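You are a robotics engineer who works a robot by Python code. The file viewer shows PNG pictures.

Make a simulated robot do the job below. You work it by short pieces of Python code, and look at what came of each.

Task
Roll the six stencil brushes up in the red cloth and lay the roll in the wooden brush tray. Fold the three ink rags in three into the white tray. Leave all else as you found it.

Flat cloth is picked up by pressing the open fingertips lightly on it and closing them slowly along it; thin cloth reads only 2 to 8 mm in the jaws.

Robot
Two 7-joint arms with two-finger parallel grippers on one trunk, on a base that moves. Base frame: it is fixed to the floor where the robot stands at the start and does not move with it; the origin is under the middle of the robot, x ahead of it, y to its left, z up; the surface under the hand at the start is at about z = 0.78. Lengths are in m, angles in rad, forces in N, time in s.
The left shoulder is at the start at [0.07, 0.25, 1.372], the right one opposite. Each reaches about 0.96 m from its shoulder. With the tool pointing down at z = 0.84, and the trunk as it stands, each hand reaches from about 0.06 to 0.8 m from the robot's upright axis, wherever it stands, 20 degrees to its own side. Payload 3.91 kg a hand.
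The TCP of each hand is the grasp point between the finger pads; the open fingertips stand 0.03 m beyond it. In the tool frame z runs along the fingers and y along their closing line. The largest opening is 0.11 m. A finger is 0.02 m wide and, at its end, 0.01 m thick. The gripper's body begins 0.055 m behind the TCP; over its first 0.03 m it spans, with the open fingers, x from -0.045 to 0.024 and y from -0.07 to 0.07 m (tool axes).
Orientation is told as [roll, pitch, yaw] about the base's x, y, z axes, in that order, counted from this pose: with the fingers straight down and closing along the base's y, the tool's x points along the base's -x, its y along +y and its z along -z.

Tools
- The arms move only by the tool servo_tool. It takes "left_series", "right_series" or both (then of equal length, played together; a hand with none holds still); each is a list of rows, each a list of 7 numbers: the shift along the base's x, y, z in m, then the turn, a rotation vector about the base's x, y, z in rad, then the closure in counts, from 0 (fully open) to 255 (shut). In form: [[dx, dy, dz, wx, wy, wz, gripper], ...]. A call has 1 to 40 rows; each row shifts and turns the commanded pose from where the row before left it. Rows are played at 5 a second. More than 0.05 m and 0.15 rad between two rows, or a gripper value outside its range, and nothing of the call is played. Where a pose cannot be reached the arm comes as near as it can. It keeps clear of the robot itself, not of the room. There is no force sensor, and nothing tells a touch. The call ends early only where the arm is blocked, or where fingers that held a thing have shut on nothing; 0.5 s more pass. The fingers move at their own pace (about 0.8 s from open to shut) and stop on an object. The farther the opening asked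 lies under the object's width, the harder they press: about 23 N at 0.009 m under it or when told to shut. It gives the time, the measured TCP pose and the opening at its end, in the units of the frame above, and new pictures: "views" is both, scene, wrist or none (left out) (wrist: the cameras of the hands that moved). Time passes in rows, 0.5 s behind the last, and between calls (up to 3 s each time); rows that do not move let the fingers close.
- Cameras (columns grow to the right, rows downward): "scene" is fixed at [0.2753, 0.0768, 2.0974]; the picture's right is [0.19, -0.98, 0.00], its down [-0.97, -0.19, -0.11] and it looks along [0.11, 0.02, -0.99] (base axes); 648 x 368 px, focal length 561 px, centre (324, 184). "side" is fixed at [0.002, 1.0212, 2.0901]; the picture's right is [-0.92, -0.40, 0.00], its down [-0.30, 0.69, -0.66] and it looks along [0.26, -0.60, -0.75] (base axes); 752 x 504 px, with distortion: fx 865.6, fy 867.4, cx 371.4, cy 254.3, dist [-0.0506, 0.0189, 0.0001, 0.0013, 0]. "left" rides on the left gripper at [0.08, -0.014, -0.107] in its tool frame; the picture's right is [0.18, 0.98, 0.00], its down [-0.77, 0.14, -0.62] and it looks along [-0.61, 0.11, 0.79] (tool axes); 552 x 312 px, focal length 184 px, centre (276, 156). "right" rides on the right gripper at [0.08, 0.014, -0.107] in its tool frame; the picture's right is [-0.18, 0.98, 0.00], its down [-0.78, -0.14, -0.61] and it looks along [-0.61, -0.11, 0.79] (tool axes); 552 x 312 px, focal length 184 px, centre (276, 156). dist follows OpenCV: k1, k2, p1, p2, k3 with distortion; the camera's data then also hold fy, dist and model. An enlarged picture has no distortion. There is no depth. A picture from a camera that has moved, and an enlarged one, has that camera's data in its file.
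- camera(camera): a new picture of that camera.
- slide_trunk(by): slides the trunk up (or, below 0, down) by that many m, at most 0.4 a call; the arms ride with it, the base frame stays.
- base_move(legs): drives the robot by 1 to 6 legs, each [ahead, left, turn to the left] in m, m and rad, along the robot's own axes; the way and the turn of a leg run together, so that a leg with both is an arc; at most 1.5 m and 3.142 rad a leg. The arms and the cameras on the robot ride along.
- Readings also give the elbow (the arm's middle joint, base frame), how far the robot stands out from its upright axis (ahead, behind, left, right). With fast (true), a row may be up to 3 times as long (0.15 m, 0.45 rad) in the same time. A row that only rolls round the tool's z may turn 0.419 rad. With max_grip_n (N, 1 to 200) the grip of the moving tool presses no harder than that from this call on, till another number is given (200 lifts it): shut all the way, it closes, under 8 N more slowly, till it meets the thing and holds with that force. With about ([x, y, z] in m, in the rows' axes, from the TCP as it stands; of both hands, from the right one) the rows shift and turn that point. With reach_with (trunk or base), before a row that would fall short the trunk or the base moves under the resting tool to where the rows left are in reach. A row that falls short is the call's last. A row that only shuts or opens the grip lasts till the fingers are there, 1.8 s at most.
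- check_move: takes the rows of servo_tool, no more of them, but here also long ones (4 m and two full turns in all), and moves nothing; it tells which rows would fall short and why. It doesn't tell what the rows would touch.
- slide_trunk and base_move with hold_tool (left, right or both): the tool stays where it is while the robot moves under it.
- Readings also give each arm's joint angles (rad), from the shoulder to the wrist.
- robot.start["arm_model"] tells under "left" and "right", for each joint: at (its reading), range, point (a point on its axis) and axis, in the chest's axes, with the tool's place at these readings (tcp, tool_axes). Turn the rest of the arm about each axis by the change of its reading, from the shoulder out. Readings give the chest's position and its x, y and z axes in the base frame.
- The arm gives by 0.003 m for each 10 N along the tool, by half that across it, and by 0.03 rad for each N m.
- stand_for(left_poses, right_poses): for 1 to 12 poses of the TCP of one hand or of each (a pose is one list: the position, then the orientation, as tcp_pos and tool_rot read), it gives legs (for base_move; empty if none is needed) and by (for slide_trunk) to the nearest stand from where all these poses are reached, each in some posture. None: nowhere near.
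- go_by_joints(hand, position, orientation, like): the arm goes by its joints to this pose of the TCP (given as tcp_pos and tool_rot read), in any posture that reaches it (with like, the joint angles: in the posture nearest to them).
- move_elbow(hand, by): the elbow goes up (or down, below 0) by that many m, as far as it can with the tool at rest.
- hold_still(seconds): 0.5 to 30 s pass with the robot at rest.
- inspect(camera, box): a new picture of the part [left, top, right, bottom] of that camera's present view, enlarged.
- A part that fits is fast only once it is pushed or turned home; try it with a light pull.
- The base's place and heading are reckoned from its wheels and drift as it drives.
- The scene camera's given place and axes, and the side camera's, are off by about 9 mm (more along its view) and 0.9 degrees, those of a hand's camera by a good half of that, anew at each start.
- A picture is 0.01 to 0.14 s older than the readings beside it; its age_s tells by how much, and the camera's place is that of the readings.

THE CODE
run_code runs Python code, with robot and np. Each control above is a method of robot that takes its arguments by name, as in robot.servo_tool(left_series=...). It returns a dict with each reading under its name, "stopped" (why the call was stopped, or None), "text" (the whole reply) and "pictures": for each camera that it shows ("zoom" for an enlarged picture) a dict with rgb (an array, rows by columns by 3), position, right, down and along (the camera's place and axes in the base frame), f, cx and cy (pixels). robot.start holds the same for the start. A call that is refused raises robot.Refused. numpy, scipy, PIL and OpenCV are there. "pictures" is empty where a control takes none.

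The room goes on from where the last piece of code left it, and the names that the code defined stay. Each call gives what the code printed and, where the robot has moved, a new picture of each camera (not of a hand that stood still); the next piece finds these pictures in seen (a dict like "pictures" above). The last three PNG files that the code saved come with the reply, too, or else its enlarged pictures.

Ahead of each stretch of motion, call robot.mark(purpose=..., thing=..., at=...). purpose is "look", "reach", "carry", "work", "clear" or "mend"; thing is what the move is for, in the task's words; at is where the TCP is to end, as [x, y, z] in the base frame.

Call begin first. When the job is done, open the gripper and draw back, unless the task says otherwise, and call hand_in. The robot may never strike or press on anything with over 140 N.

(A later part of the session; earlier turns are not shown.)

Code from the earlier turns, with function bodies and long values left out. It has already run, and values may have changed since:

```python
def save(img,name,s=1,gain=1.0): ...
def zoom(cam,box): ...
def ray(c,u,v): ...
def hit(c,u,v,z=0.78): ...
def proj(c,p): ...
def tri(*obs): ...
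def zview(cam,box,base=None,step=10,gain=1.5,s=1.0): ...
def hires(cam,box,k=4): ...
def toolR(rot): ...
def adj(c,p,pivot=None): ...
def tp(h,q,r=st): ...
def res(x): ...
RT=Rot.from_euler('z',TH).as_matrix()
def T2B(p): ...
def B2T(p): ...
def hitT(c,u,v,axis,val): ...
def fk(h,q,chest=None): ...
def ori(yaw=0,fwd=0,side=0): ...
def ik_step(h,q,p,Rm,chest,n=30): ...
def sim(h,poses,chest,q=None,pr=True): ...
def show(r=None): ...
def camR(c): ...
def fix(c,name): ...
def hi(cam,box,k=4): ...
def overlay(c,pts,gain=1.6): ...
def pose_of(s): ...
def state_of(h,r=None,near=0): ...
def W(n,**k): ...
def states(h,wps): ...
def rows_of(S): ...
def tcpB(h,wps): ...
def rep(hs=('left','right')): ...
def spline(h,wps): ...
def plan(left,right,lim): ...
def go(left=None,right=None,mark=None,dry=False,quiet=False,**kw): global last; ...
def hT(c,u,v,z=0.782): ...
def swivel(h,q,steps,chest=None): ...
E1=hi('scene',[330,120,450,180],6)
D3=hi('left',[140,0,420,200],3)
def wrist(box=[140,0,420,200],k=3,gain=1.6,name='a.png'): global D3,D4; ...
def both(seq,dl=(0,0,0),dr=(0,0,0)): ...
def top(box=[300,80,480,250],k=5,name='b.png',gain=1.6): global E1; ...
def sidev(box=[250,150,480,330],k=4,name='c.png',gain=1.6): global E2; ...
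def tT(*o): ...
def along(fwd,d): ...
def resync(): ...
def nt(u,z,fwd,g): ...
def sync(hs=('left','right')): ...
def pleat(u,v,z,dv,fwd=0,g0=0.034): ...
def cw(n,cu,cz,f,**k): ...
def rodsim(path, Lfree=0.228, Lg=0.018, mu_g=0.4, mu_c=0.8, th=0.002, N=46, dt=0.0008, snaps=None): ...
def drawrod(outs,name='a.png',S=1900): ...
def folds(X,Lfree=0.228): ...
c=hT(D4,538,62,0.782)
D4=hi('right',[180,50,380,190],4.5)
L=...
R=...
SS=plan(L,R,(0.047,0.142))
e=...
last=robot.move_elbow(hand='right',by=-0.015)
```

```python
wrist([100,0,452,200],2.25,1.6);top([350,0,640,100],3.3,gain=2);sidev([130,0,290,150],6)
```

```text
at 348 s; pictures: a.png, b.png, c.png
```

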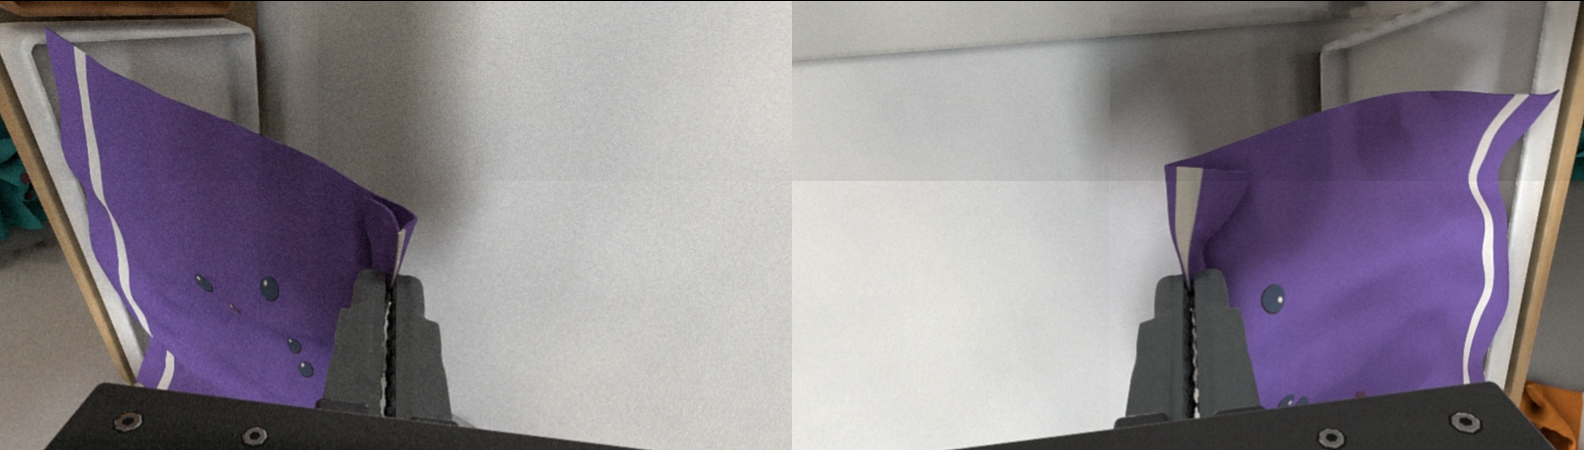

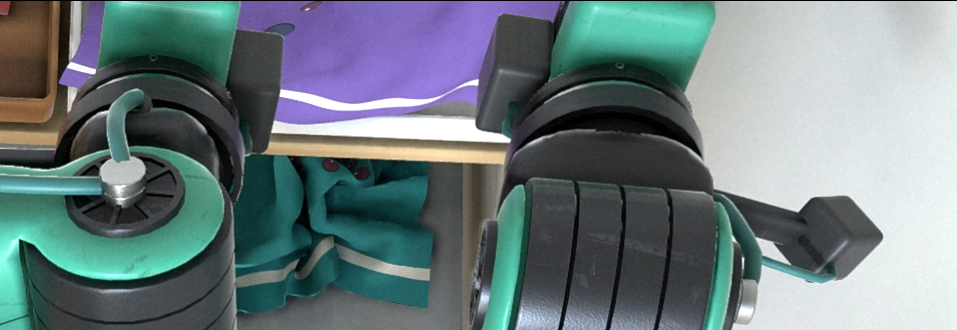

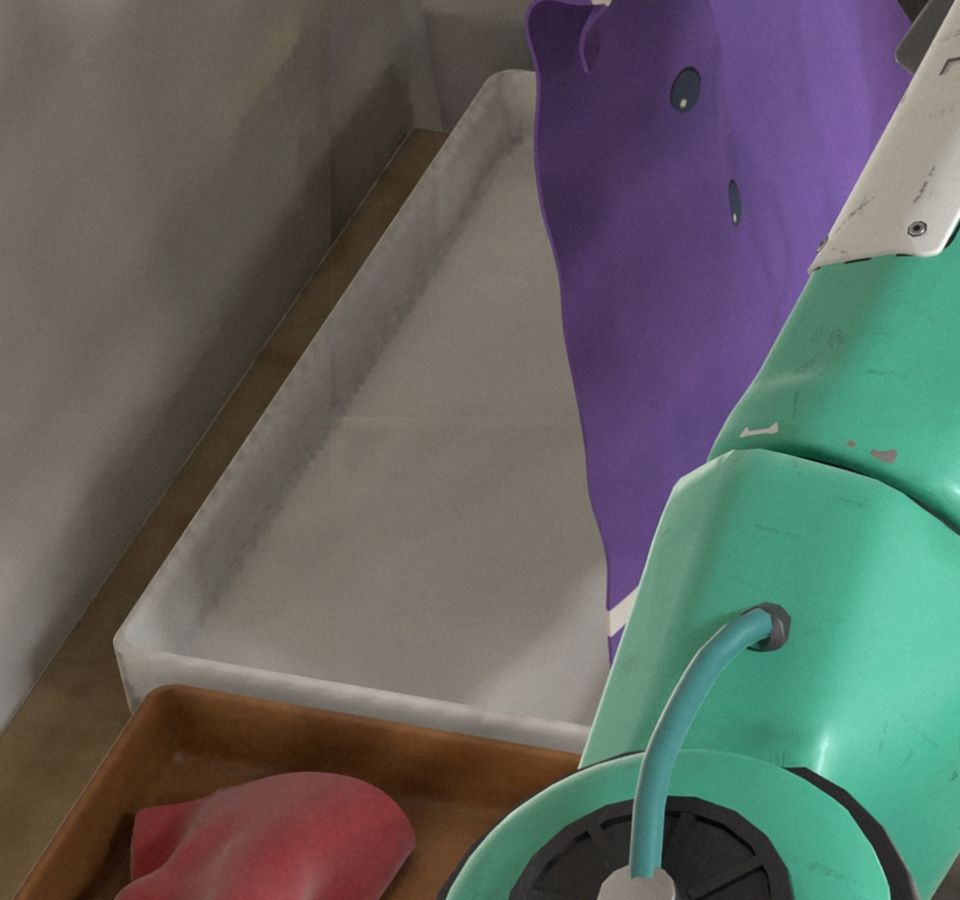

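```python
w=D3['rgb'].shape[1]
p,e=tT((D3,47,29),(E1,59,84));print('bottom L',p,e)
print('stripe L',tT((D3,79,50),(E2,610,624)))
print('bottom R',hT(D4,1558-w,90,p[2]))
for q in [(1494,178),(1507,250),(1503,310),(1484,360)]: print(' R edge',hT(D4,q[0]-w,q[1],p[2]))
for q in [(62,130),(82,180),(93,250),(120,310),(150,340)]: print(' L edge',hT(D3,*q,p[2]))
for q in [(280,113),(335,124),(410,114),(450,102),(476,103)]: print(' S edge',hT(E1,*q,p[2]))
def hU(c,px,py,u):
    a=hT(c,px,py,0.5);b=hT(c,px,py,1.0);return a+(b-a)*(u-a[0])/(b[0]-a[0])
def hV(c,px,py,v):
    a=hT(c,px,py,0.5);b=hT(c,px,py,1.0);return a+(b-a)*(v-a[1])/(b[1]-a[1])
print('wall corner',[np.round(hU(D4,x-w,y,0.885),3) for x,y in [(800,61),(1000,46),(1200,30),(1330,18)]])
print('tray FR rim',hT(D4,1322-w,50,1.117),tT((D4,1322-w,50),(E2,495,72)),'FL',hT(D3,253,30,1.117),tT((D3,253,30),(E2,116,643)),'NL',hT(D3,2,25,1.117))
print('cam outer',hT(E1,884,238,1.44),hT(E1,884,238,1.45))
print('top corner R',hU(D4,1166-w,166,0.68),'L',hU(D3,415,218,0.68))
```

```text
bottom L [ 0.664  -0.036   1.1778] [0.0013, 0.0013]
stripe L (array([ 0.6878, -0.0505,  1.1551]), [0.0003, 0.0003])
bottom R [ 0.6477 -0.2924  1.1778]
 R edge [ 0.6694 -0.2556  1.1778]
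 R edge [ 0.6573 -0.2183  1.1778]
 R edge [ 0.6541 -0.1836  1.1778]
 R edge [ 0.6597 -0.1482  1.1778]
 L edge [ 0.6562 -0.0756  1.1778]
 L edge [ 0.6567 -0.1009  1.1778]
 L edge [ 0.6486 -0.1411  1.1778]
 L edge [ 0.6501 -0.1895  1.1778]
 L edge [ 0.662  -0.2277  1.1778]
 S edge [ 0.6512 -0.1505  1.1778]
 S edge [ 0.6464 -0.1788  1.1778]
 S edge [ 0.6531 -0.2174  1.1778]
 S edge [ 0.6603 -0.2379  1.1778]
 S edge [ 0.6603 -0.2513  1.1778]
wall corner [array([ 0.885, -0.38 ,  1.483]), array([ 0.885, -0.379,  1.372]), array([ 0.885, -0.378,  1.217]), array([ 0.885, -0.379,  1.079])]
tray FR rim [ 0.8559 -0.3504  1.117 ] (array([ 0.8452, -0.3484,  1.1221]), [0.0038, 0.0038]) FL [ 0.8467 -0.0573  1.117 ] (array([ 0.8512, -0.0584,  1.1105]), [0.0015, 0.0015]) NL [ 0.6745 -0.0483  1.117 ]
cam outer [ 0.5044 -0.3212  1.44  ] [ 0.5009 -0.3159  1.45  ]
top corner R [ 0.68   -0.294   1.3603] L [ 0.68   -0.0513  1.362 ]
at 348 s; pictures: none, as the robot has not moved
```

```python
for z in (1.125,1.135):
    print(z,'L',hT(D3,47,29,z),hT(E1,59,84,z),'R',hT(D4,1558-w,90,z),'mid',hT(E1,335,124,z),hT(D4,1505-w,280,z),hT(D3,95,255,z),hT(E1,450,102,z))
def zz(uf,d1,z1,d2,z2,Lf=0.230,base=0.0):
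    u1=uf-d1;u2=u1+d2
    return [(0,uf+0.004,Lf+0.010,55),(0.6,uf-0.016,Lf-0.006,52),(2.2,u1,z1,42),(2.8,u1+0.020,z1-0.020,39),(4.2,u2,z2,32),(4.8,u2-0.012,z2-0.018,29),(6,uf-0.047,0.024,24)]
outs=[]
for pr in [(0.095,0.155,0.108,0.062),(0.092,0.155,0.104,0.056),(0.095,0.158,0.112,0.058)]:
    for lg in (0.013,0.019):
        o=rodsim(zz(0.795,*pr),Lfree=0.230,Lg=lg);print(pr,lg,folds(o[-1],0.230));outs.append(o)
drawrod(outs,S=1300)
```

```text
1.125 L [ 0.6911 -0.0488  1.125 ] [ 0.6849 -0.0398  1.125 ] R [ 0.6723 -0.2908  1.125 ] mid [ 0.6677 -0.1905  1.125 ] [ 0.682  -0.1807  1.125 ] [ 0.6707 -0.1815  1.125 ] [ 0.6825 -0.253   1.125 ]
1.135 L [ 0.6862 -0.0463  1.135 ] [ 0.6807 -0.0391  1.135 ] R [ 0.6676 -0.2911  1.135 ] mid [ 0.6636 -0.1883  1.135 ] [ 0.6771 -0.1846  1.135 ] [ 0.6665 -0.1745  1.135 ] [ 0.6783 -0.2501  1.135 ]
(0.095, 0.155, 0.108, 0.062) 0.013 edge 0.795 s0.085@0.714 s0.175@0.794 tip 0.748 h 0.014
(0.095, 0.155, 0.108, 0.062) 0.019 edge 0.797 s0.085@0.715 s0.175@0.794 tip 0.748 h 0.020
(0.092, 0.155, 0.104, 0.056) 0.013 edge 0.795 s0.085@0.712 s0.175@0.793 tip 0.748 h 0.015
(0.092, 0.155, 0.104, 0.056) 0.019 edge 0.796 s0.090@0.714 s0.180@0.793 tip 0.748 h 0.020
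(0.095, 0.158, 0.112, 0.058) 0.013 edge 0.796 s0.085@0.715 s0.175@0.795 tip 0.748 h 0.014
(0.095, 0.158, 0.112, 0.058) 0.019 edge 0.797 s0.085@0.716 s0.175@0.795 tip 0.748 h 0.020
at 348 s; pictures: a.png
```

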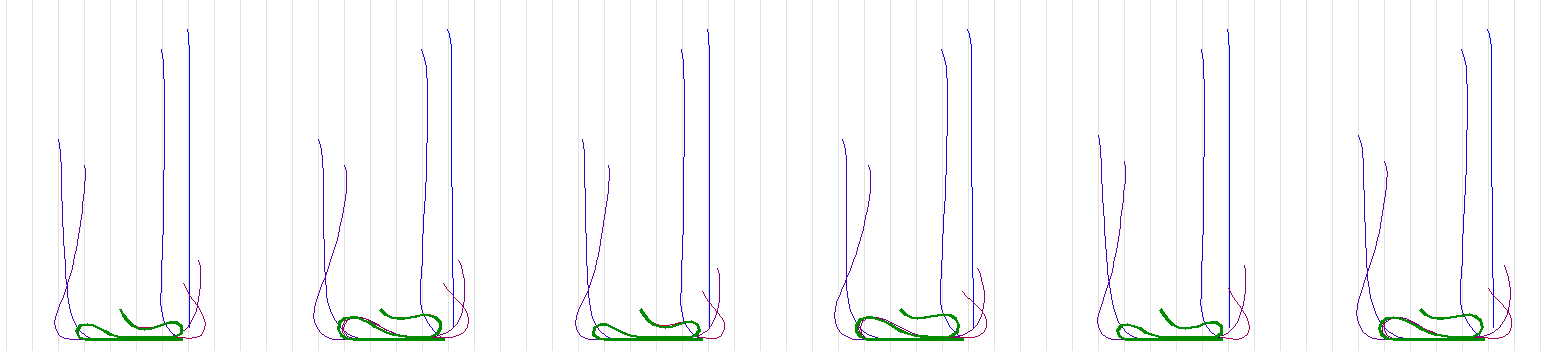

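```python
def zz2(uf,d1=0.092,z1=0.153,d2=0.104,z2=0.056,Lf=0.232,lead=0.018):
    u1=uf-d1;u2=u1+d2
    return [(0,uf+lead,Lf+0.012,55),(0.8,uf-0.012,Lf-0.007,53),(1.4,uf-0.042,Lf-0.030,49),(2.4,u1,z1,42),(3.0,u1+0.020,z1-0.020,39),(4.4,u2,z2,32),(5.0,u2-0.012,z2-0.018,29),(6.2,uf-0.049,0.024,24)]
outs=[]
for mu in (0.25,0.7):
    for lg in (0.013,0.019):
        o=rodsim(zz2(0.797),Lfree=0.232,Lg=lg,mu_g=mu);print(mu,lg,folds(o[-1],0.232));outs.append(o)
drawrod(outs,S=1700)
FL=1.089
dl,dr=(-0.0025,0.089,0),(0.0025,-0.089,0)
seq=[W(9,u=0.808,v=-0.191,z=1.358,fwd=57),W(3,u=0.808,z=FL+0.244,fwd=55),W(4,u=0.778,z=FL+0.225,fwd=53),W(3,u=0.748,z=FL+0.202,fwd=49),W(5,u=0.700,z=FL+0.153,fwd=42)]
seq2=[W(3,u=0.722,z=FL+0.133,fwd=39),W(7,u=0.806,z=FL+0.056,fwd=32),W(3,u=0.795,z=FL+0.038,fwd=29),W(6,u=0.748,z=FL+0.024,fwd=22)]
L,R=both(seq+seq2[:2],dl,dr);go(left=L,right=R,dry=True)
L,R=both([W(3,u=0.72,v=-0.191,z=1.25,fwd=42)]+seq2,dl,dr);go(left=L,right=R,dry=True)
```

```text
0.25 0.013 edge 0.804 s0.091@0.715 s0.177@0.793 tip 0.748 h 0.015
0.25 0.019 edge 0.805 s0.091@0.718 s0.182@0.793 tip 0.748 h 0.020
0.7 0.013 edge 0.804 s0.091@0.715 s0.177@0.793 tip 0.748 h 0.015
0.7 0.019 edge 0.805 s0.091@0.717 s0.182@0.793 tip 0.748 h 0.020
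CHECK: 34 rows every row is in reach {'left': (array([ 1.36, -0.08, -1.24,  0.83,  0.77, -1.27, -0.55]), np.float64(0.0), np.float64(0.234)), 'right': (array([ 1.  ,  0.09, -0.22,  1.08,  0.07, -1.5 , -1.55]), np.float64(0.0), np.float64(-0.258))}
CHECK: 23 rows every row is in reach {'left': (array([ 1.3 , -0.05, -1.21,  0.96,  0.86, -1.4 , -0.5 ]), np.float64(0.0), np.float64(0.233)), 'right': (array([ 0.92,  0.12, -0.23,  1.2 ,  0.09, -1.7 , -1.58]), np.float64(0.0), np.float64(-0.255))}
at 350 s; pictures: scene, side, a.png
```

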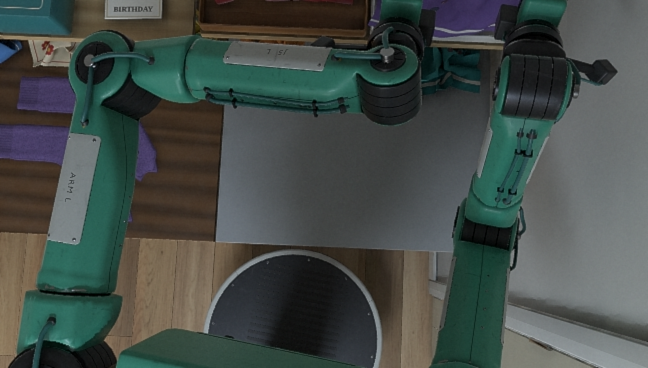

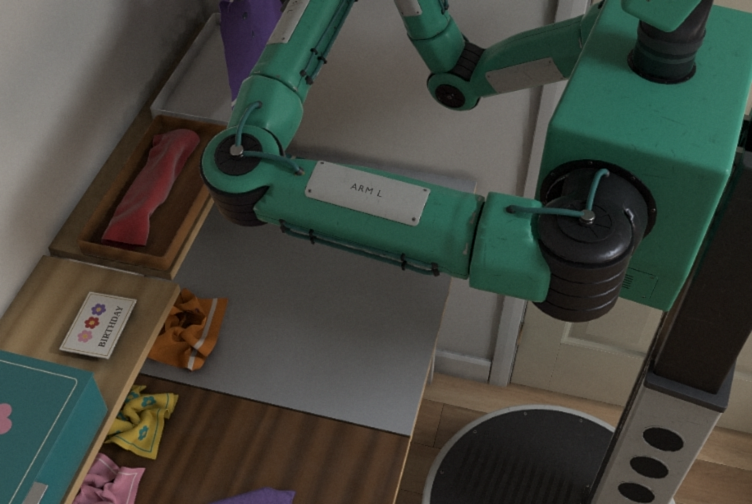

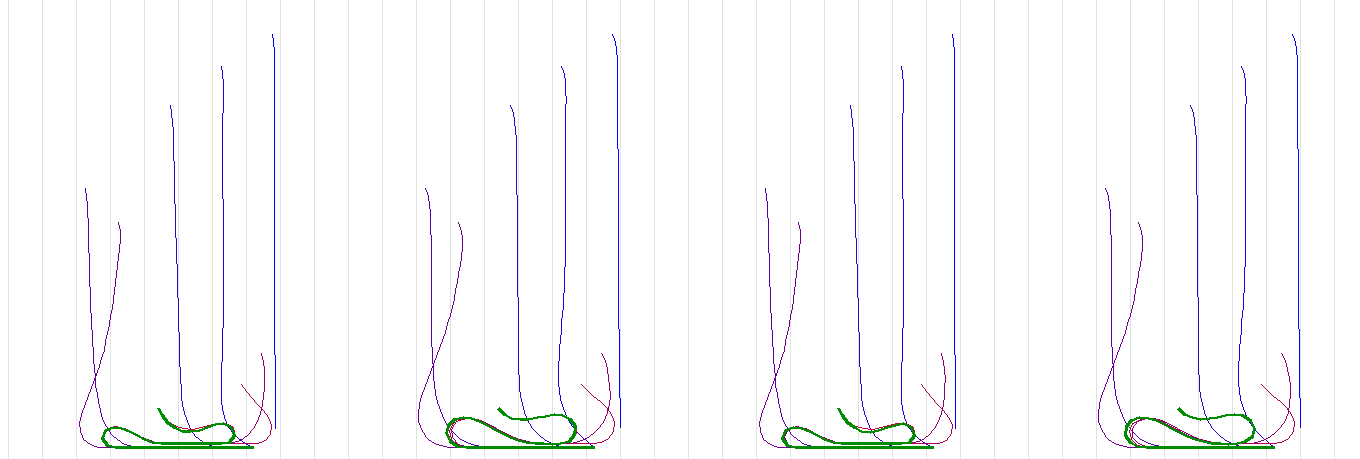

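```python
seq=[W(9,u=0.806,v=-0.191,z=1.361,fwd=57),W(4,u=0.806,z=FL+0.244,fwd=55),W(4,u=0.776,z=FL+0.225,fwd=53),W(3,u=0.746,z=FL+0.202,fwd=49),W(5,u=0.700,z=FL+0.155,fwd=42)]
L,R=both(seq,dl,dr)
go(left=L,right=R,mark=('work','purple ink rag'))
wrist([100,0,452,200],2.25,1.6);sidev([130,0,310,150],5.5)
```

```text
t=355.8 left tip [ 0.6986 -0.1023  1.2439] ang [-90.2  41.7  -7.9] open 0.0025 err mm [ 1.1 -0.3 -0.1] elbow [0.49 0.29 1.32] q [ 1.42  0.05 -1.27  1.41  0.67 -1.57 -0.24] chest 1.3707
t=355.8 right tip [ 0.7029 -0.2794  1.2437] ang [ 90.   42.1 -10.9] open 0.0025 err mm [ 0.4  0.6 -0.3] elbow [ 0.31 -0.26  1.12] q [ 0.85  0.18 -0.16  1.69  0.12 -1.76 -1.52] chest 1.3707
at 356 s; pictures: scene, right, left, side, a.png, c.png
```

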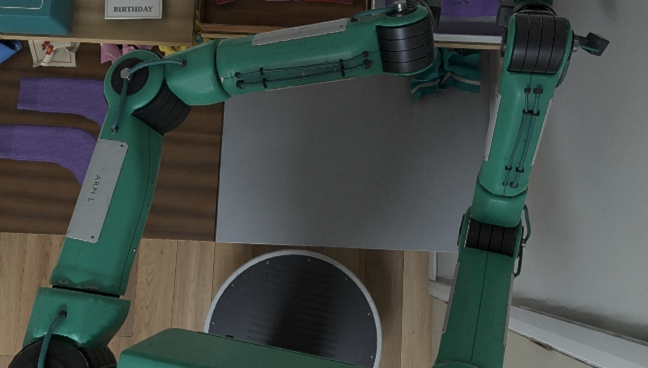

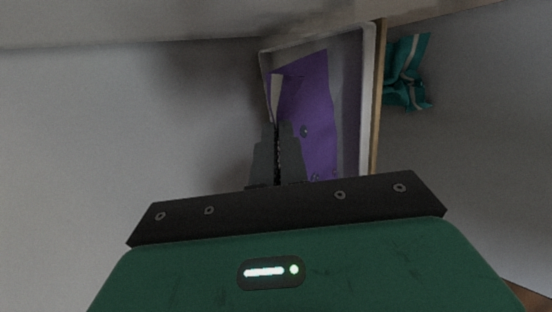

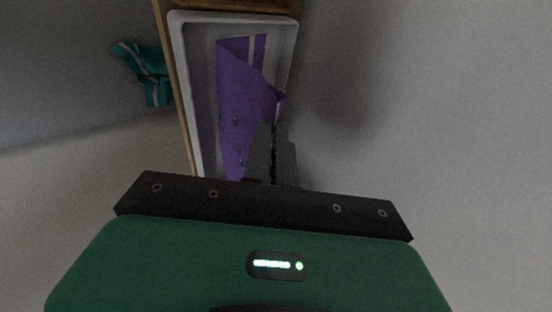

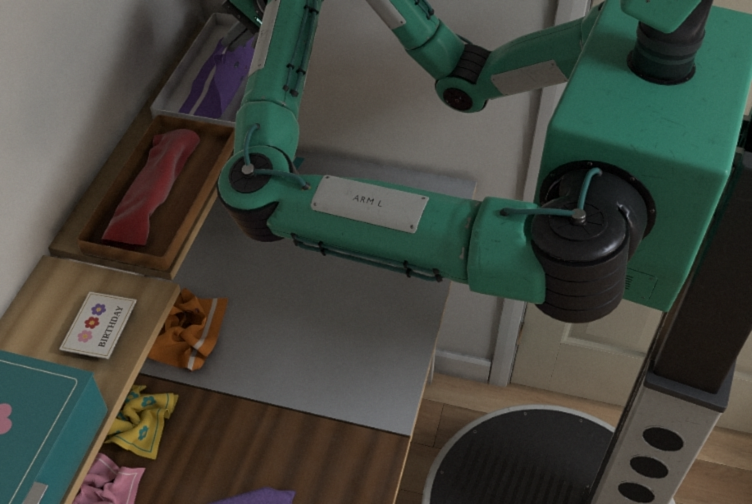

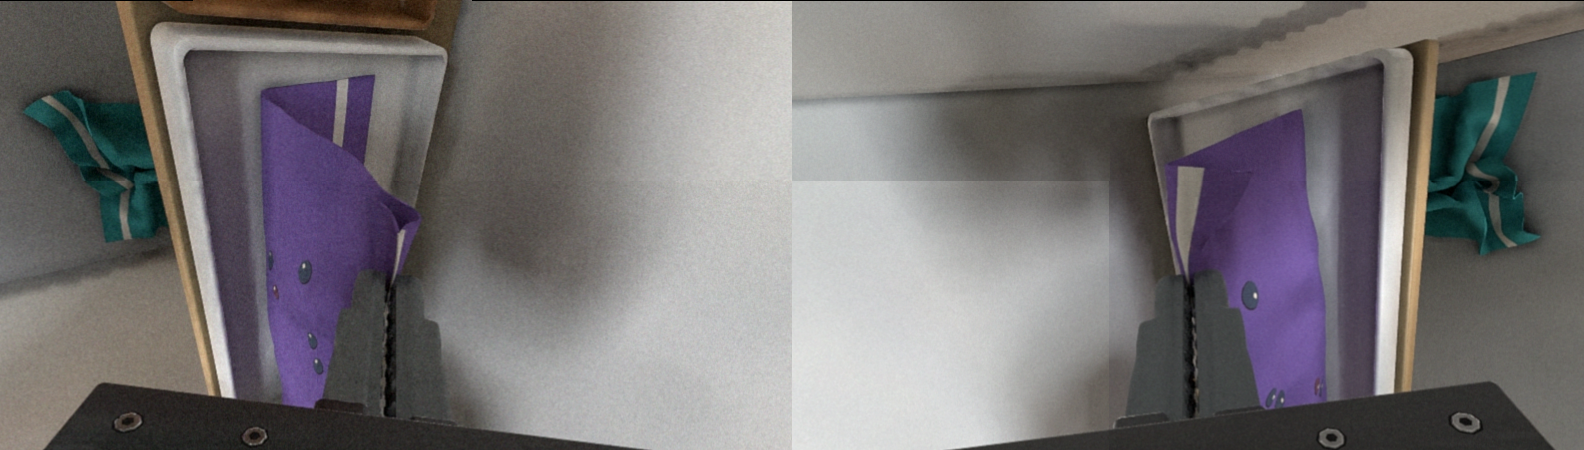

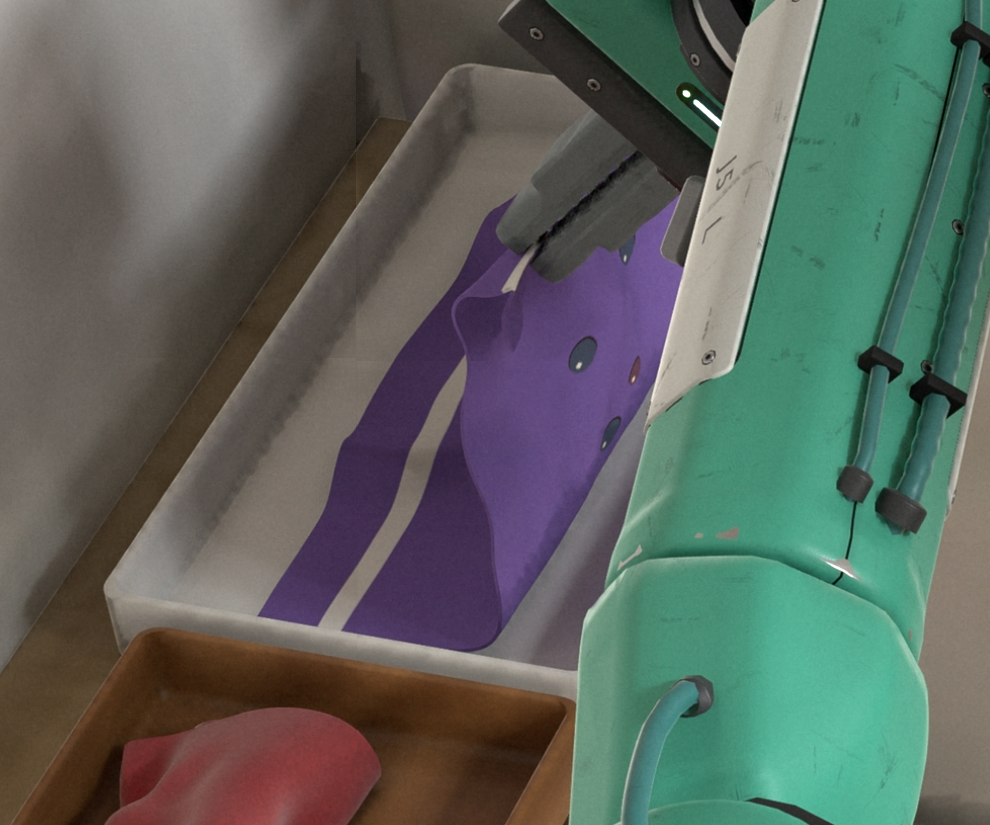

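```python
w=D3['rgb'].shape[1]
print('corner L',hT(D3,374,75,1.091),'stripe',hT(D3,343,80,1.091),tT((D3,343,80),(E2,332,629)),'bend',hT(D3,262,92,1.10),tT((D3,262,92),(E2,497,640)))
for q in [(259,615),(320,520),(343,442),(400,353),(458,280),(490,212)]: print('edge',hT(E2,*q,1.091))
print('bend R',hT(D4,1302-w,110,1.10),hT(D4,1316-w,230,1.10),hT(D4,1326-w,380,1.10),'bend L mid',hT(D3,264,200,1.10),hT(D3,272,330,1.10))
print('side edge pts',[np.round(hV(E2,*q,-0.079),3) for q in [(430,646),(480,650),(498,635),(497,570),(488,520),(468,470),(461,420),(466,365),(452,315),(465,297)]])
o=rodsim([(0,0.806+0.008,0.244,55),(0.8,0.776+0.008,0.225,53),(1.4,0.746+0.006,0.202,49),(2.4,0.700+0.004,0.155,42)],Lfree=0.232,Lg=0.014);print(np.round(o[-1][::3],3).tolist())
```

```text
corner L [ 0.8089 -0.0758  1.091 ] stripe [ 0.7847 -0.078   1.091 ] (array([ 0.7844, -0.0779,  1.0908]), [0.0003, 0.0003]) bend [ 0.7258 -0.0795  1.1   ] (array([ 0.7281, -0.0811,  1.095 ]), [0.0002, 0.0002])
edge [ 0.8096 -0.0782  1.091 ]
edge [ 0.809  -0.1286  1.091 ]
edge [ 0.8174 -0.1693  1.091 ]
edge [ 0.817  -0.2202  1.091 ]
edge [ 0.8129 -0.2643  1.091 ]
edge [ 0.8165 -0.3049  1.091 ]
bend R [ 0.7391 -0.3355  1.1   ] [ 0.733  -0.2667  1.1   ] [ 0.7292 -0.1544  1.1   ] bend L mid [ 0.7231 -0.1404  1.1   ] [ 0.7232 -0.2562  1.1   ]
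side edge pts [array([ 0.751, -0.079,  1.089]), array([ 0.734, -0.079,  1.091]), array([ 0.726, -0.079,  1.099]), array([ 0.723, -0.079,  1.126]), array([ 0.723, -0.079,  1.146]), array([ 0.727, -0.079,  1.165]), array([ 0.726, -0.079,  1.184]), array([ 0.722, -0.079,  1.205]), array([ 0.723, -0.079,  1.223]), array([ 0.718, -0.079,  1.231])]
[[0.701, 0.159], [0.706, 0.145], [0.706, 0.13], [0.707, 0.115], [0.707, 0.1], [0.708, 0.085], [0.708, 0.069], [0.709, 0.054], [0.711, 0.039], [0.714, 0.025], [0.721, 0.011], [0.733, 0.002], [0.748, 0.001], [0.763, 0.001], [0.778, 0.001], [0.793, 0.001]]
at 356 s; pictures: none, as the robot has not moved
```

```python
pre=[(0,0.825,0.244,55),(0.8,0.790,0.223,53),(1.4,0.752,0.200,49),(2.4,0.701,0.153,42)]
outs=[]
for (u2,z2,ue) in [(0.815,0.056,0.760),(0.820,0.052,0.760),(0.812,0.052,0.762)]:
  for lg in (0.009,0.014):
    o=rodsim(pre+[(3.0,0.724,0.133,39),(4.4,u2,z2,32),(5.0,u2-0.012,z2-0.018,29),(6.2,ue,0.019,22)],Lfree=0.231,Lg=lg,mu_g=0.6,N=56,dt=0.0007);print(u2,z2,lg,folds(o[-1],0.231),'edge@rev',round(o[3][-1,0],3));outs.append(o[3:])
drawrod(outs,S=1300)
```

```text
0.815 0.056 0.009 edge 0.813 s0.095@0.721 s0.181@0.801 tip 0.760 h 0.011 edge@rev 0.813
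0.815 0.056 0.014 edge 0.813 s0.091@0.725 s0.177@0.804 tip 0.760 h 0.016 edge@rev 0.813
0.82 0.052 0.009 edge 0.813 s0.095@0.721 s0.181@0.801 tip 0.760 h 0.011 edge@rev 0.813
0.82 0.052 0.014 edge 0.813 s0.091@0.725 s0.177@0.804 tip 0.760 h 0.016 edge@rev 0.813
0.812 0.052 0.009 edge 0.813 s0.095@0.719 s0.181@0.800 tip 0.762 h 0.011 edge@rev 0.813
0.812 0.052 0.014 edge 0.813 s0.095@0.723 s0.181@0.803 tip 0.762 h 0.015 edge@rev 0.813
at 356 s; pictures: a.png
```

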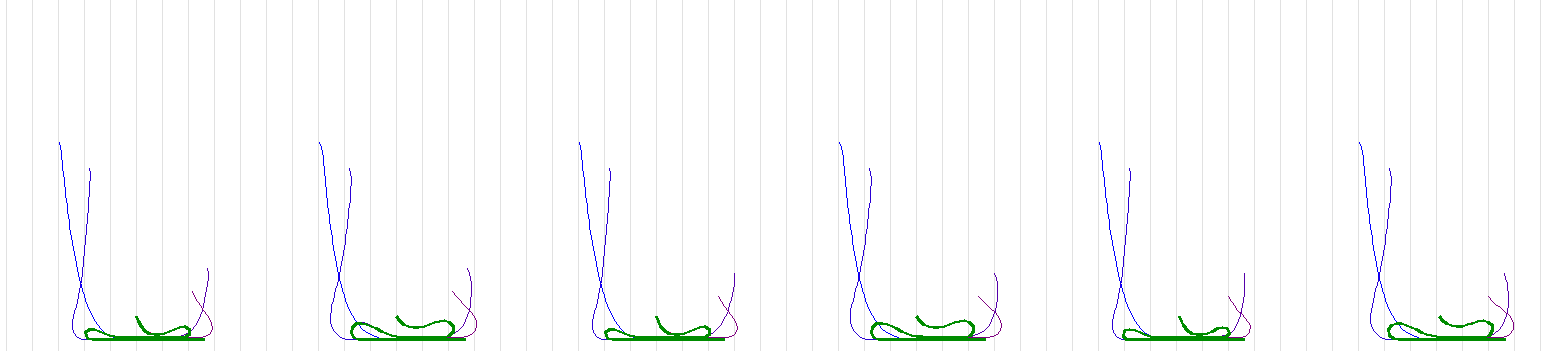

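```python
seq=[W(3,u=0.727,z=FL+0.137,fwd=39),W(4,u=0.776,z=FL+0.097,fwd=36),W(5,u=0.820,z=FL+0.056,fwd=32)]
L,R=both(seq,dl,dr)
go(left=L,right=R,mark=('work','purple ink rag'))
wrist([100,0,452,200],2.25,1.6);sidev([130,0,310,150],5.5)
```

```text
t=358.9 left tip [ 0.8186 -0.103   1.1447] ang [-90.1  32.1  -8. ] open 0.0025 err mm [ 1.1 -1.  -0.3] elbow [0.48 0.23 1.3 ] q [ 1.37 -0.1  -1.22  0.77  0.77 -1.25 -0.58] chest 1.3726
t=358.9 right tip [ 0.8232 -0.2801  1.1454] ang [ 90.   32.2 -11. ] open 0.0025 err mm [ 0.7 -0.1  0.4] elbow [ 0.36 -0.23  1.18] q [ 1.03  0.09 -0.23  1.03  0.08 -1.47 -1.55] chest 1.3726
at 359 s; pictures: scene, right, left, side, a.png, c.png
```

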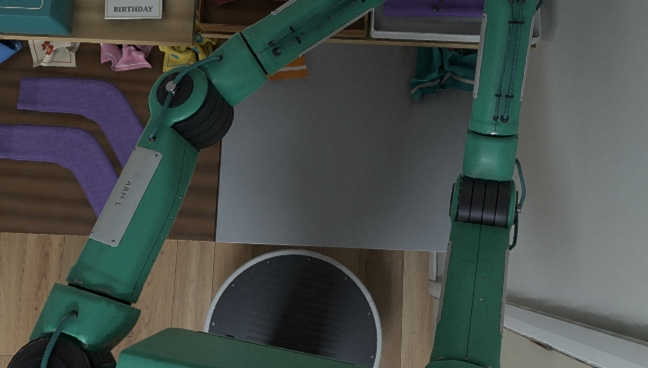

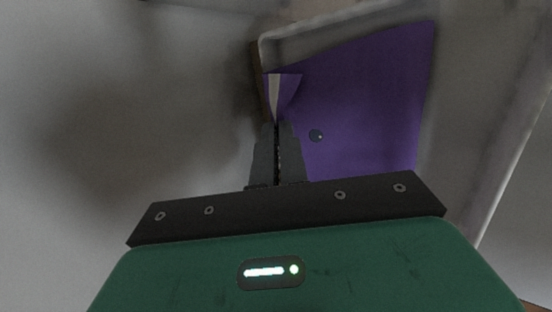

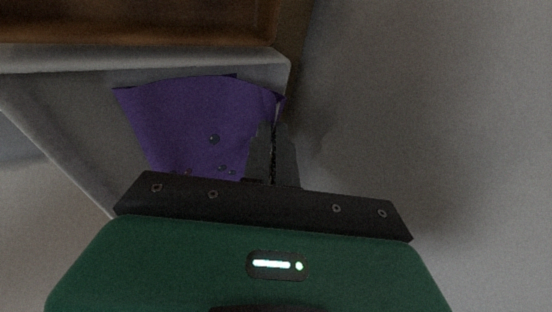

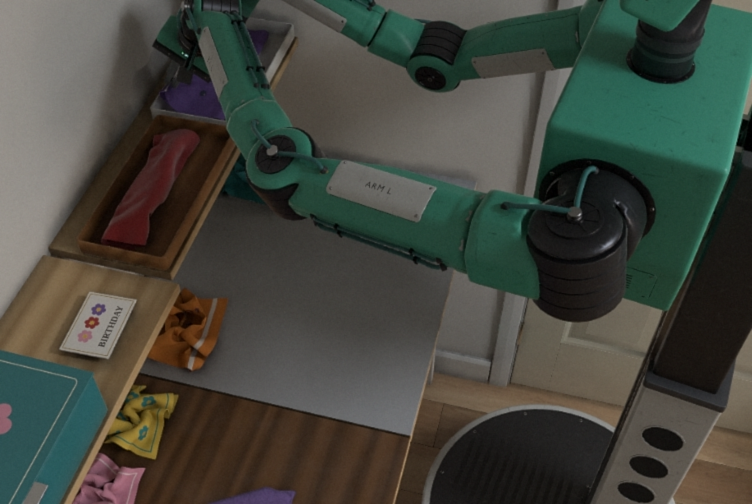

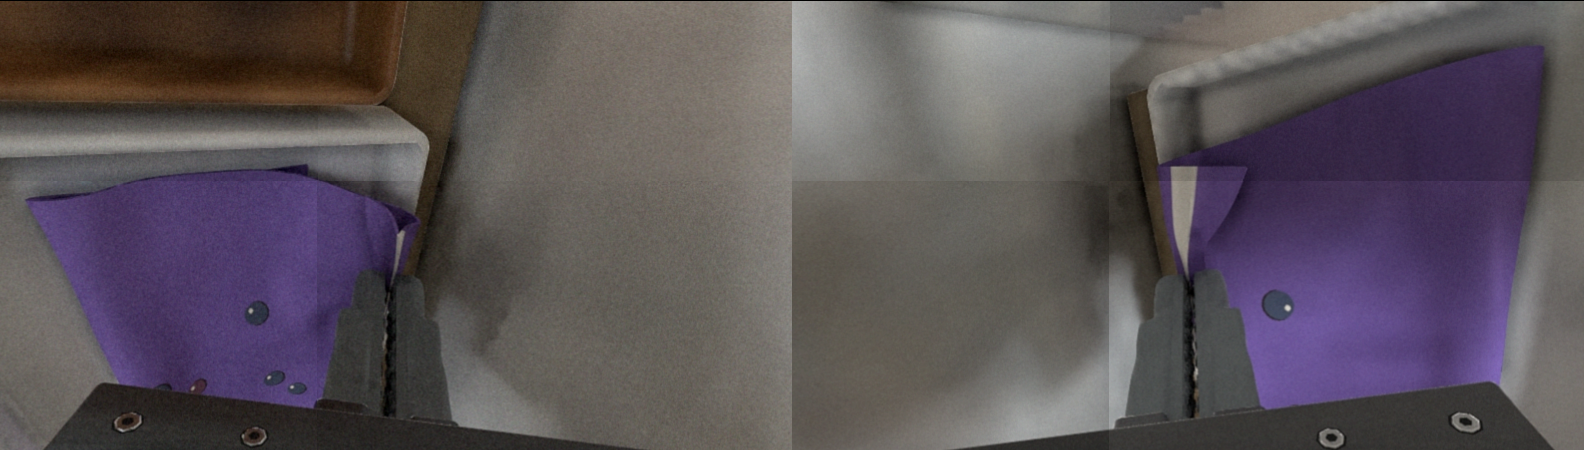

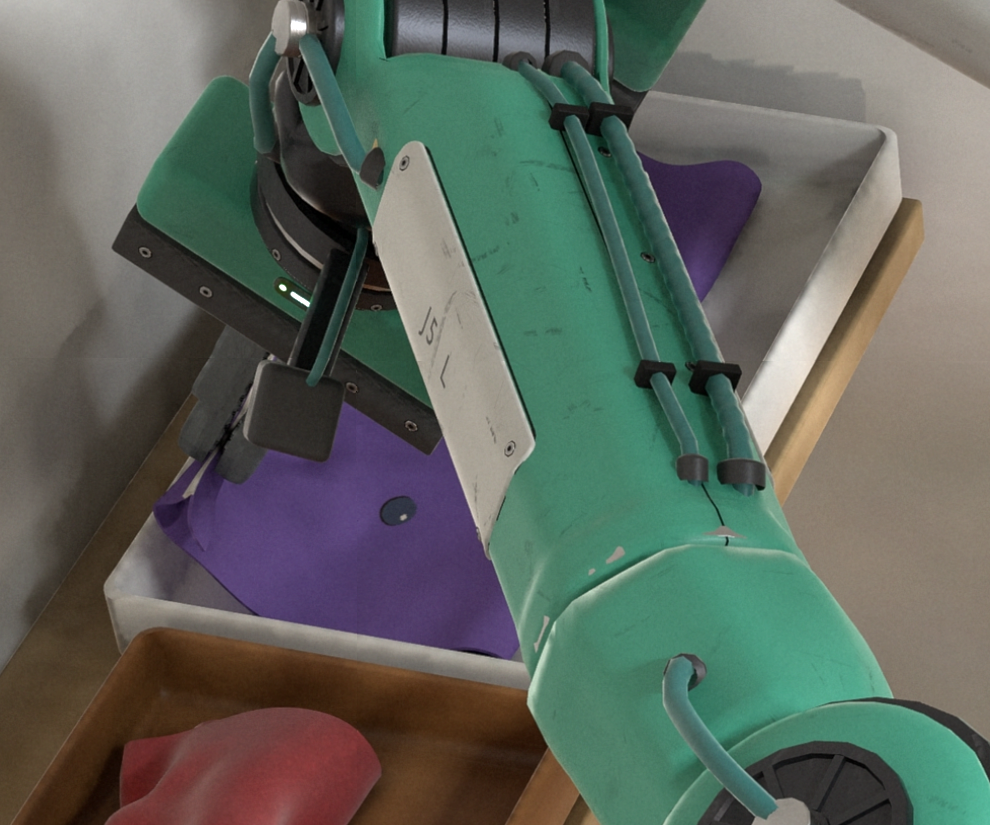

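```python
w=D3['rgb'].shape[1]
print('edge',hT(D3,307,165,1.091),'fold L',hT(D3,26,200,1.096),hT(D3,115,378,1.096),'fold R',hT(D4,1543-w,48,1.096),hT(D4,1520-w,230,1.096),hT(D4,1500-w,380,1.096),hT(E2,762,186,1.096))
seq=[W(3,u=0.810,z=FL+0.039,fwd=29),W(6,u=0.762,z=FL+0.021,fwd=21)]
L,R=both(seq,dl,dr)
go(left=L,right=R,mark=('work','purple ink rag'))
wrist([100,0,452,200],2.25,1.6);sidev([130,0,310,150],5.5)
```

```text
edge [ 0.8085 -0.077   1.091 ] fold L [ 0.7188 -0.0793  1.096 ] [ 0.719  -0.1626  1.096 ] fold R [ 0.73   -0.3367  1.096 ] [ 0.7279 -0.2879  1.096 ] [ 0.7259 -0.2318  1.096 ] [ 0.7252 -0.3368  1.096 ]
t=361.1 left tip [ 0.7601 -0.1014  1.1091] ang [-90.2  20.9  -7.8] open 0.0025 err mm [ 0.6  0.6 -0.9] elbow [0.48 0.24 1.28] q [ 1.32 -0.07 -1.21  0.88  0.89 -1.39 -0.55] chest 1.3711
t=361.1 right tip [ 0.7652 -0.2795  1.1091] ang [ 90.   20.8 -11. ] open 0.0025 err mm [ 0.7  0.5 -0.9] elbow [ 0.35 -0.24  1.16] q [ 0.96  0.11 -0.25  1.13  0.1  -1.69 -1.57] chest 1.3711
at 361 s; pictures: scene, right, left, side, a.png, c.png
```

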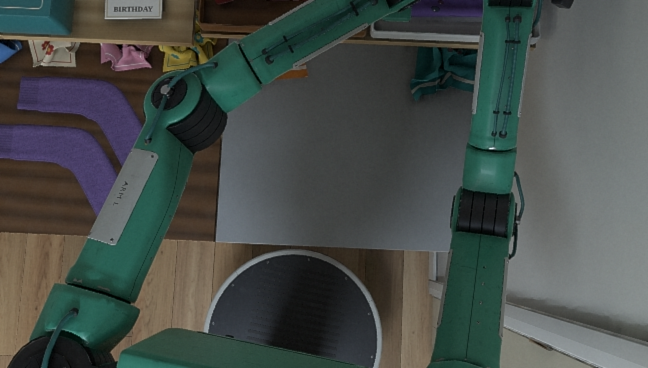

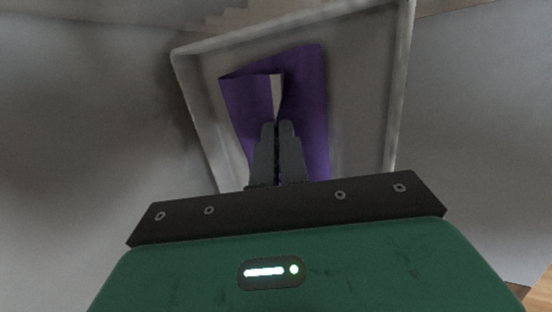

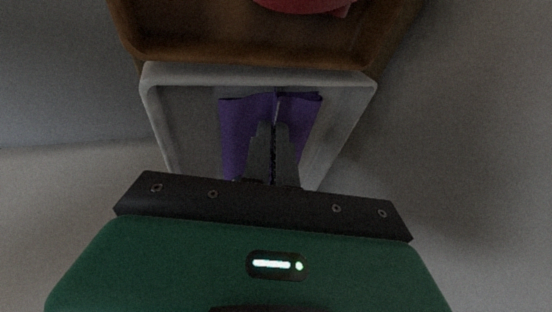

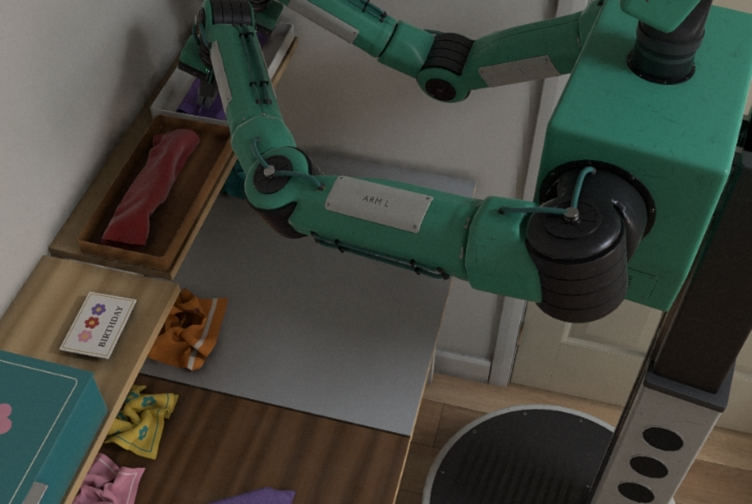

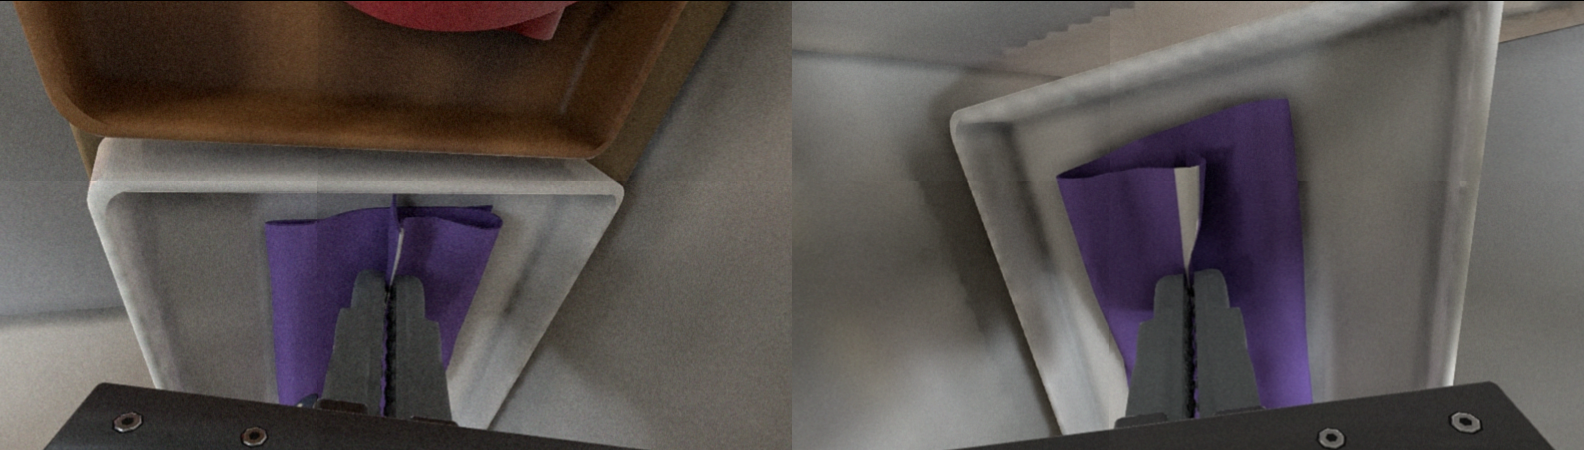

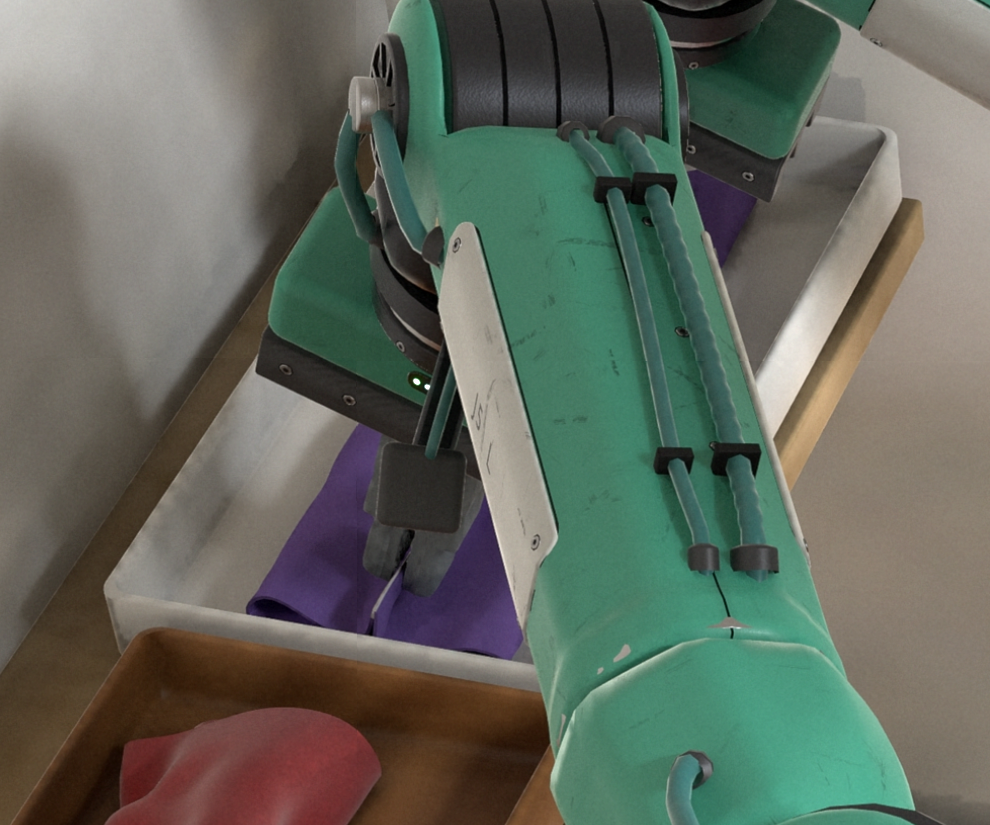

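```python
A=hi('left',[205,70,335,190],6);B=hi('right',[205,35,345,155],6);save(np.hstack([A['rgb'],B['rgb']]),'a.png',1,2.3)
sidev([168,90,232,130],14,gain=2.3)
```

```text
at 361 s; pictures: a.png, c.png
```

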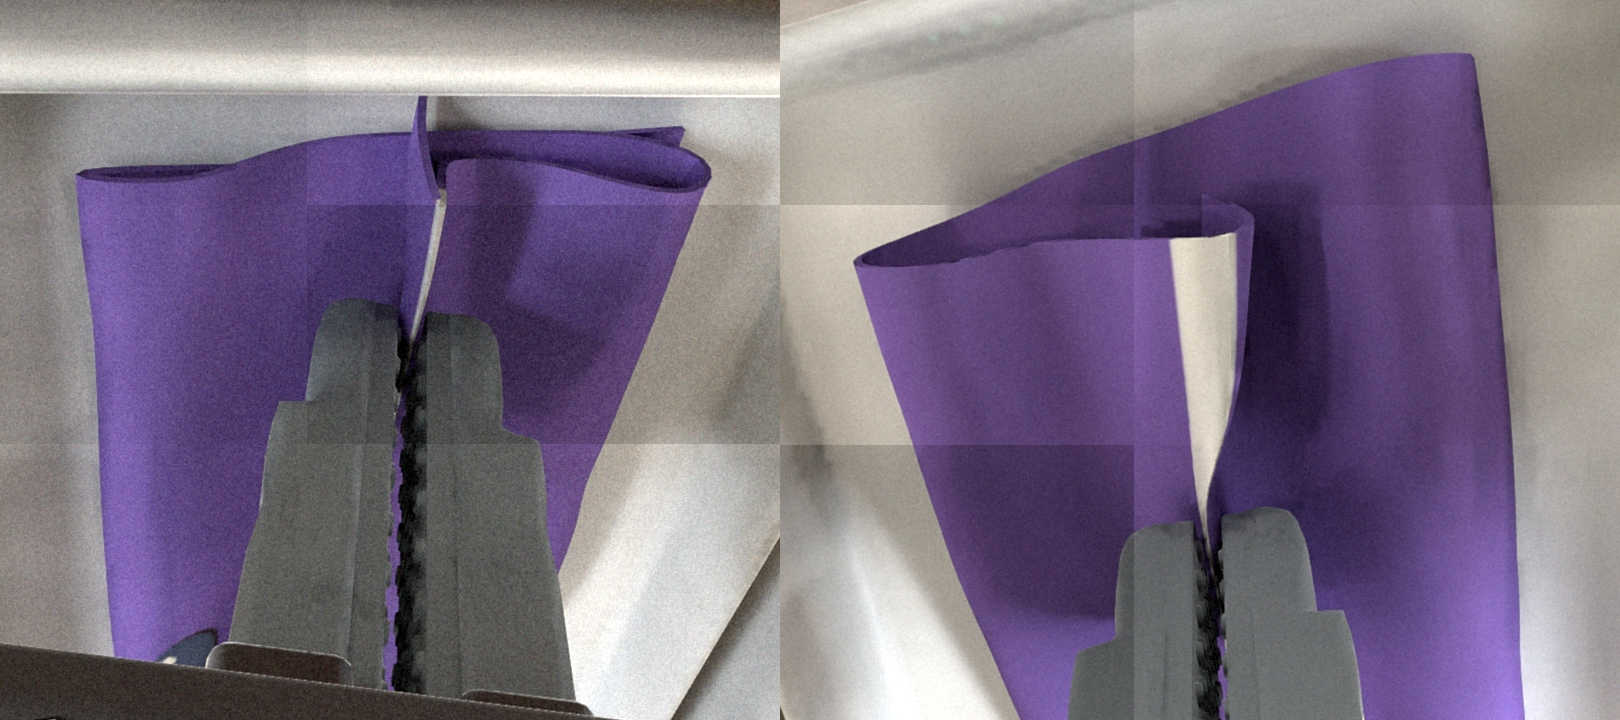

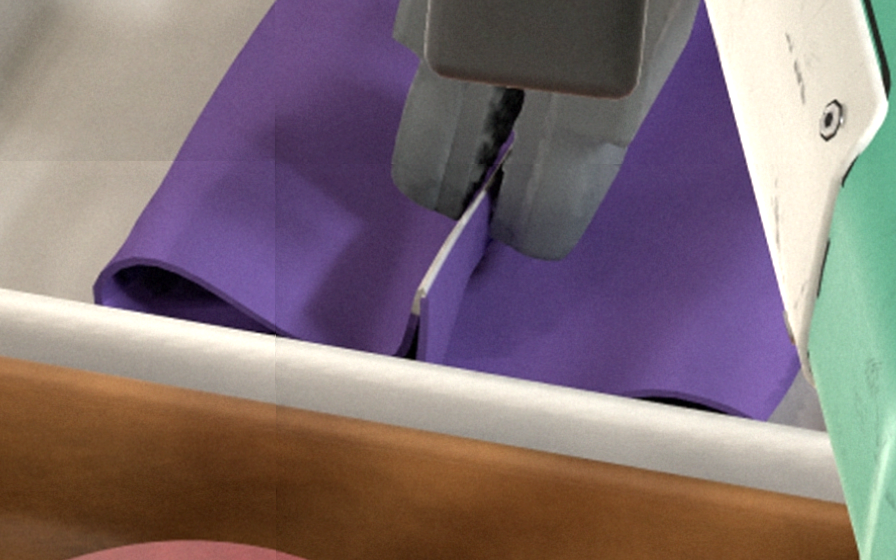

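```python
for f in (0,3,6):
    seq=[W(3,u=0.767,z=1.125,fwd=10),W(2,u=0.757,z=1.114,fwd=f+1),W(3,u=0.762,z=1.094,fwd=f)]
    L,R=both(seq,dl,dr);go(left=L,right=R,dry=True)
w=A['rgb'].shape[1]
print('fold2 L',hT(A,709,178,1.097),'edge1 L',hT(A,683,127,1.091),'fold1 L',hT(A,77,176,1.096),'fold2 R',hT(B,855-w,263,1.098),'fold1 R',hT(B,1474-w,56,1.096))
print('apex L',tT((A,441,197),(E2,421,293)),'fold2',tT((A,709,178),(E2,96,288)))
```

```text
CHECK: 8 rows left hand would fall short: row 6, 7 (row 6: the arm is stretched; short by 0.006 m and 0.0 rad; no clear posture reaches the last pose from here; it does with the base 0.1 m ahead and 0.0 to the left; it does with the tool turned by [0.087, -0.506, 0.07] rad about the base axes; with reach_with the robot looks for a place from which the rows are in reach) {'left': (array([ 1.43, -0.31, -1.06,  0.23,  1.1 , -1.47, -0.9 ]), np.float64(0.009), np.float64(0.139)), 'right': (array([ 1.23,  0.04, -0.29,  0.57,  0.1 , -1.76, -1.65]), np.float64(0.0), np.float64(-0.238))}
CHECK: 8 rows every row is in reach {'left': (array([ 1.44, -0.32, -1.08,  0.21,  1.1 , -1.42, -0.91]), np.float64(0.0), np.float64(0.146)), 'right': (array([ 1.18,  0.05, -0.29,  0.68,  0.1 , -1.76, -1.64]), np.float64(0.0), np.float64(-0.238))}
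CHECK: 8 rows every row is in reach {'left': (array([ 1.38, -0.23, -1.11,  0.44,  1.06, -1.43, -0.8 ]), np.float64(0.0), np.float64(0.178)), 'right': (array([ 1.13,  0.07, -0.28,  0.77,  0.1 , -1.76, -1.63]), np.float64(0.0), np.float64(-0.238))}
fold2 L [ 0.8116 -0.0803  1.097 ] edge1 L [ 0.8082 -0.0752  1.091 ] fold1 L [ 0.7186 -0.078   1.096 ] fold2 R [ 0.8224 -0.3273  1.098 ] fold1 R [ 0.7289 -0.3367  1.096 ]
apex L (array([ 0.7678, -0.0807,  1.0992]), [0.0013, 0.0013]) fold2 (array([ 0.8183, -0.0855,  1.0874]), [0.0011, 0.0011])
at 361 s; pictures: scene, side
```

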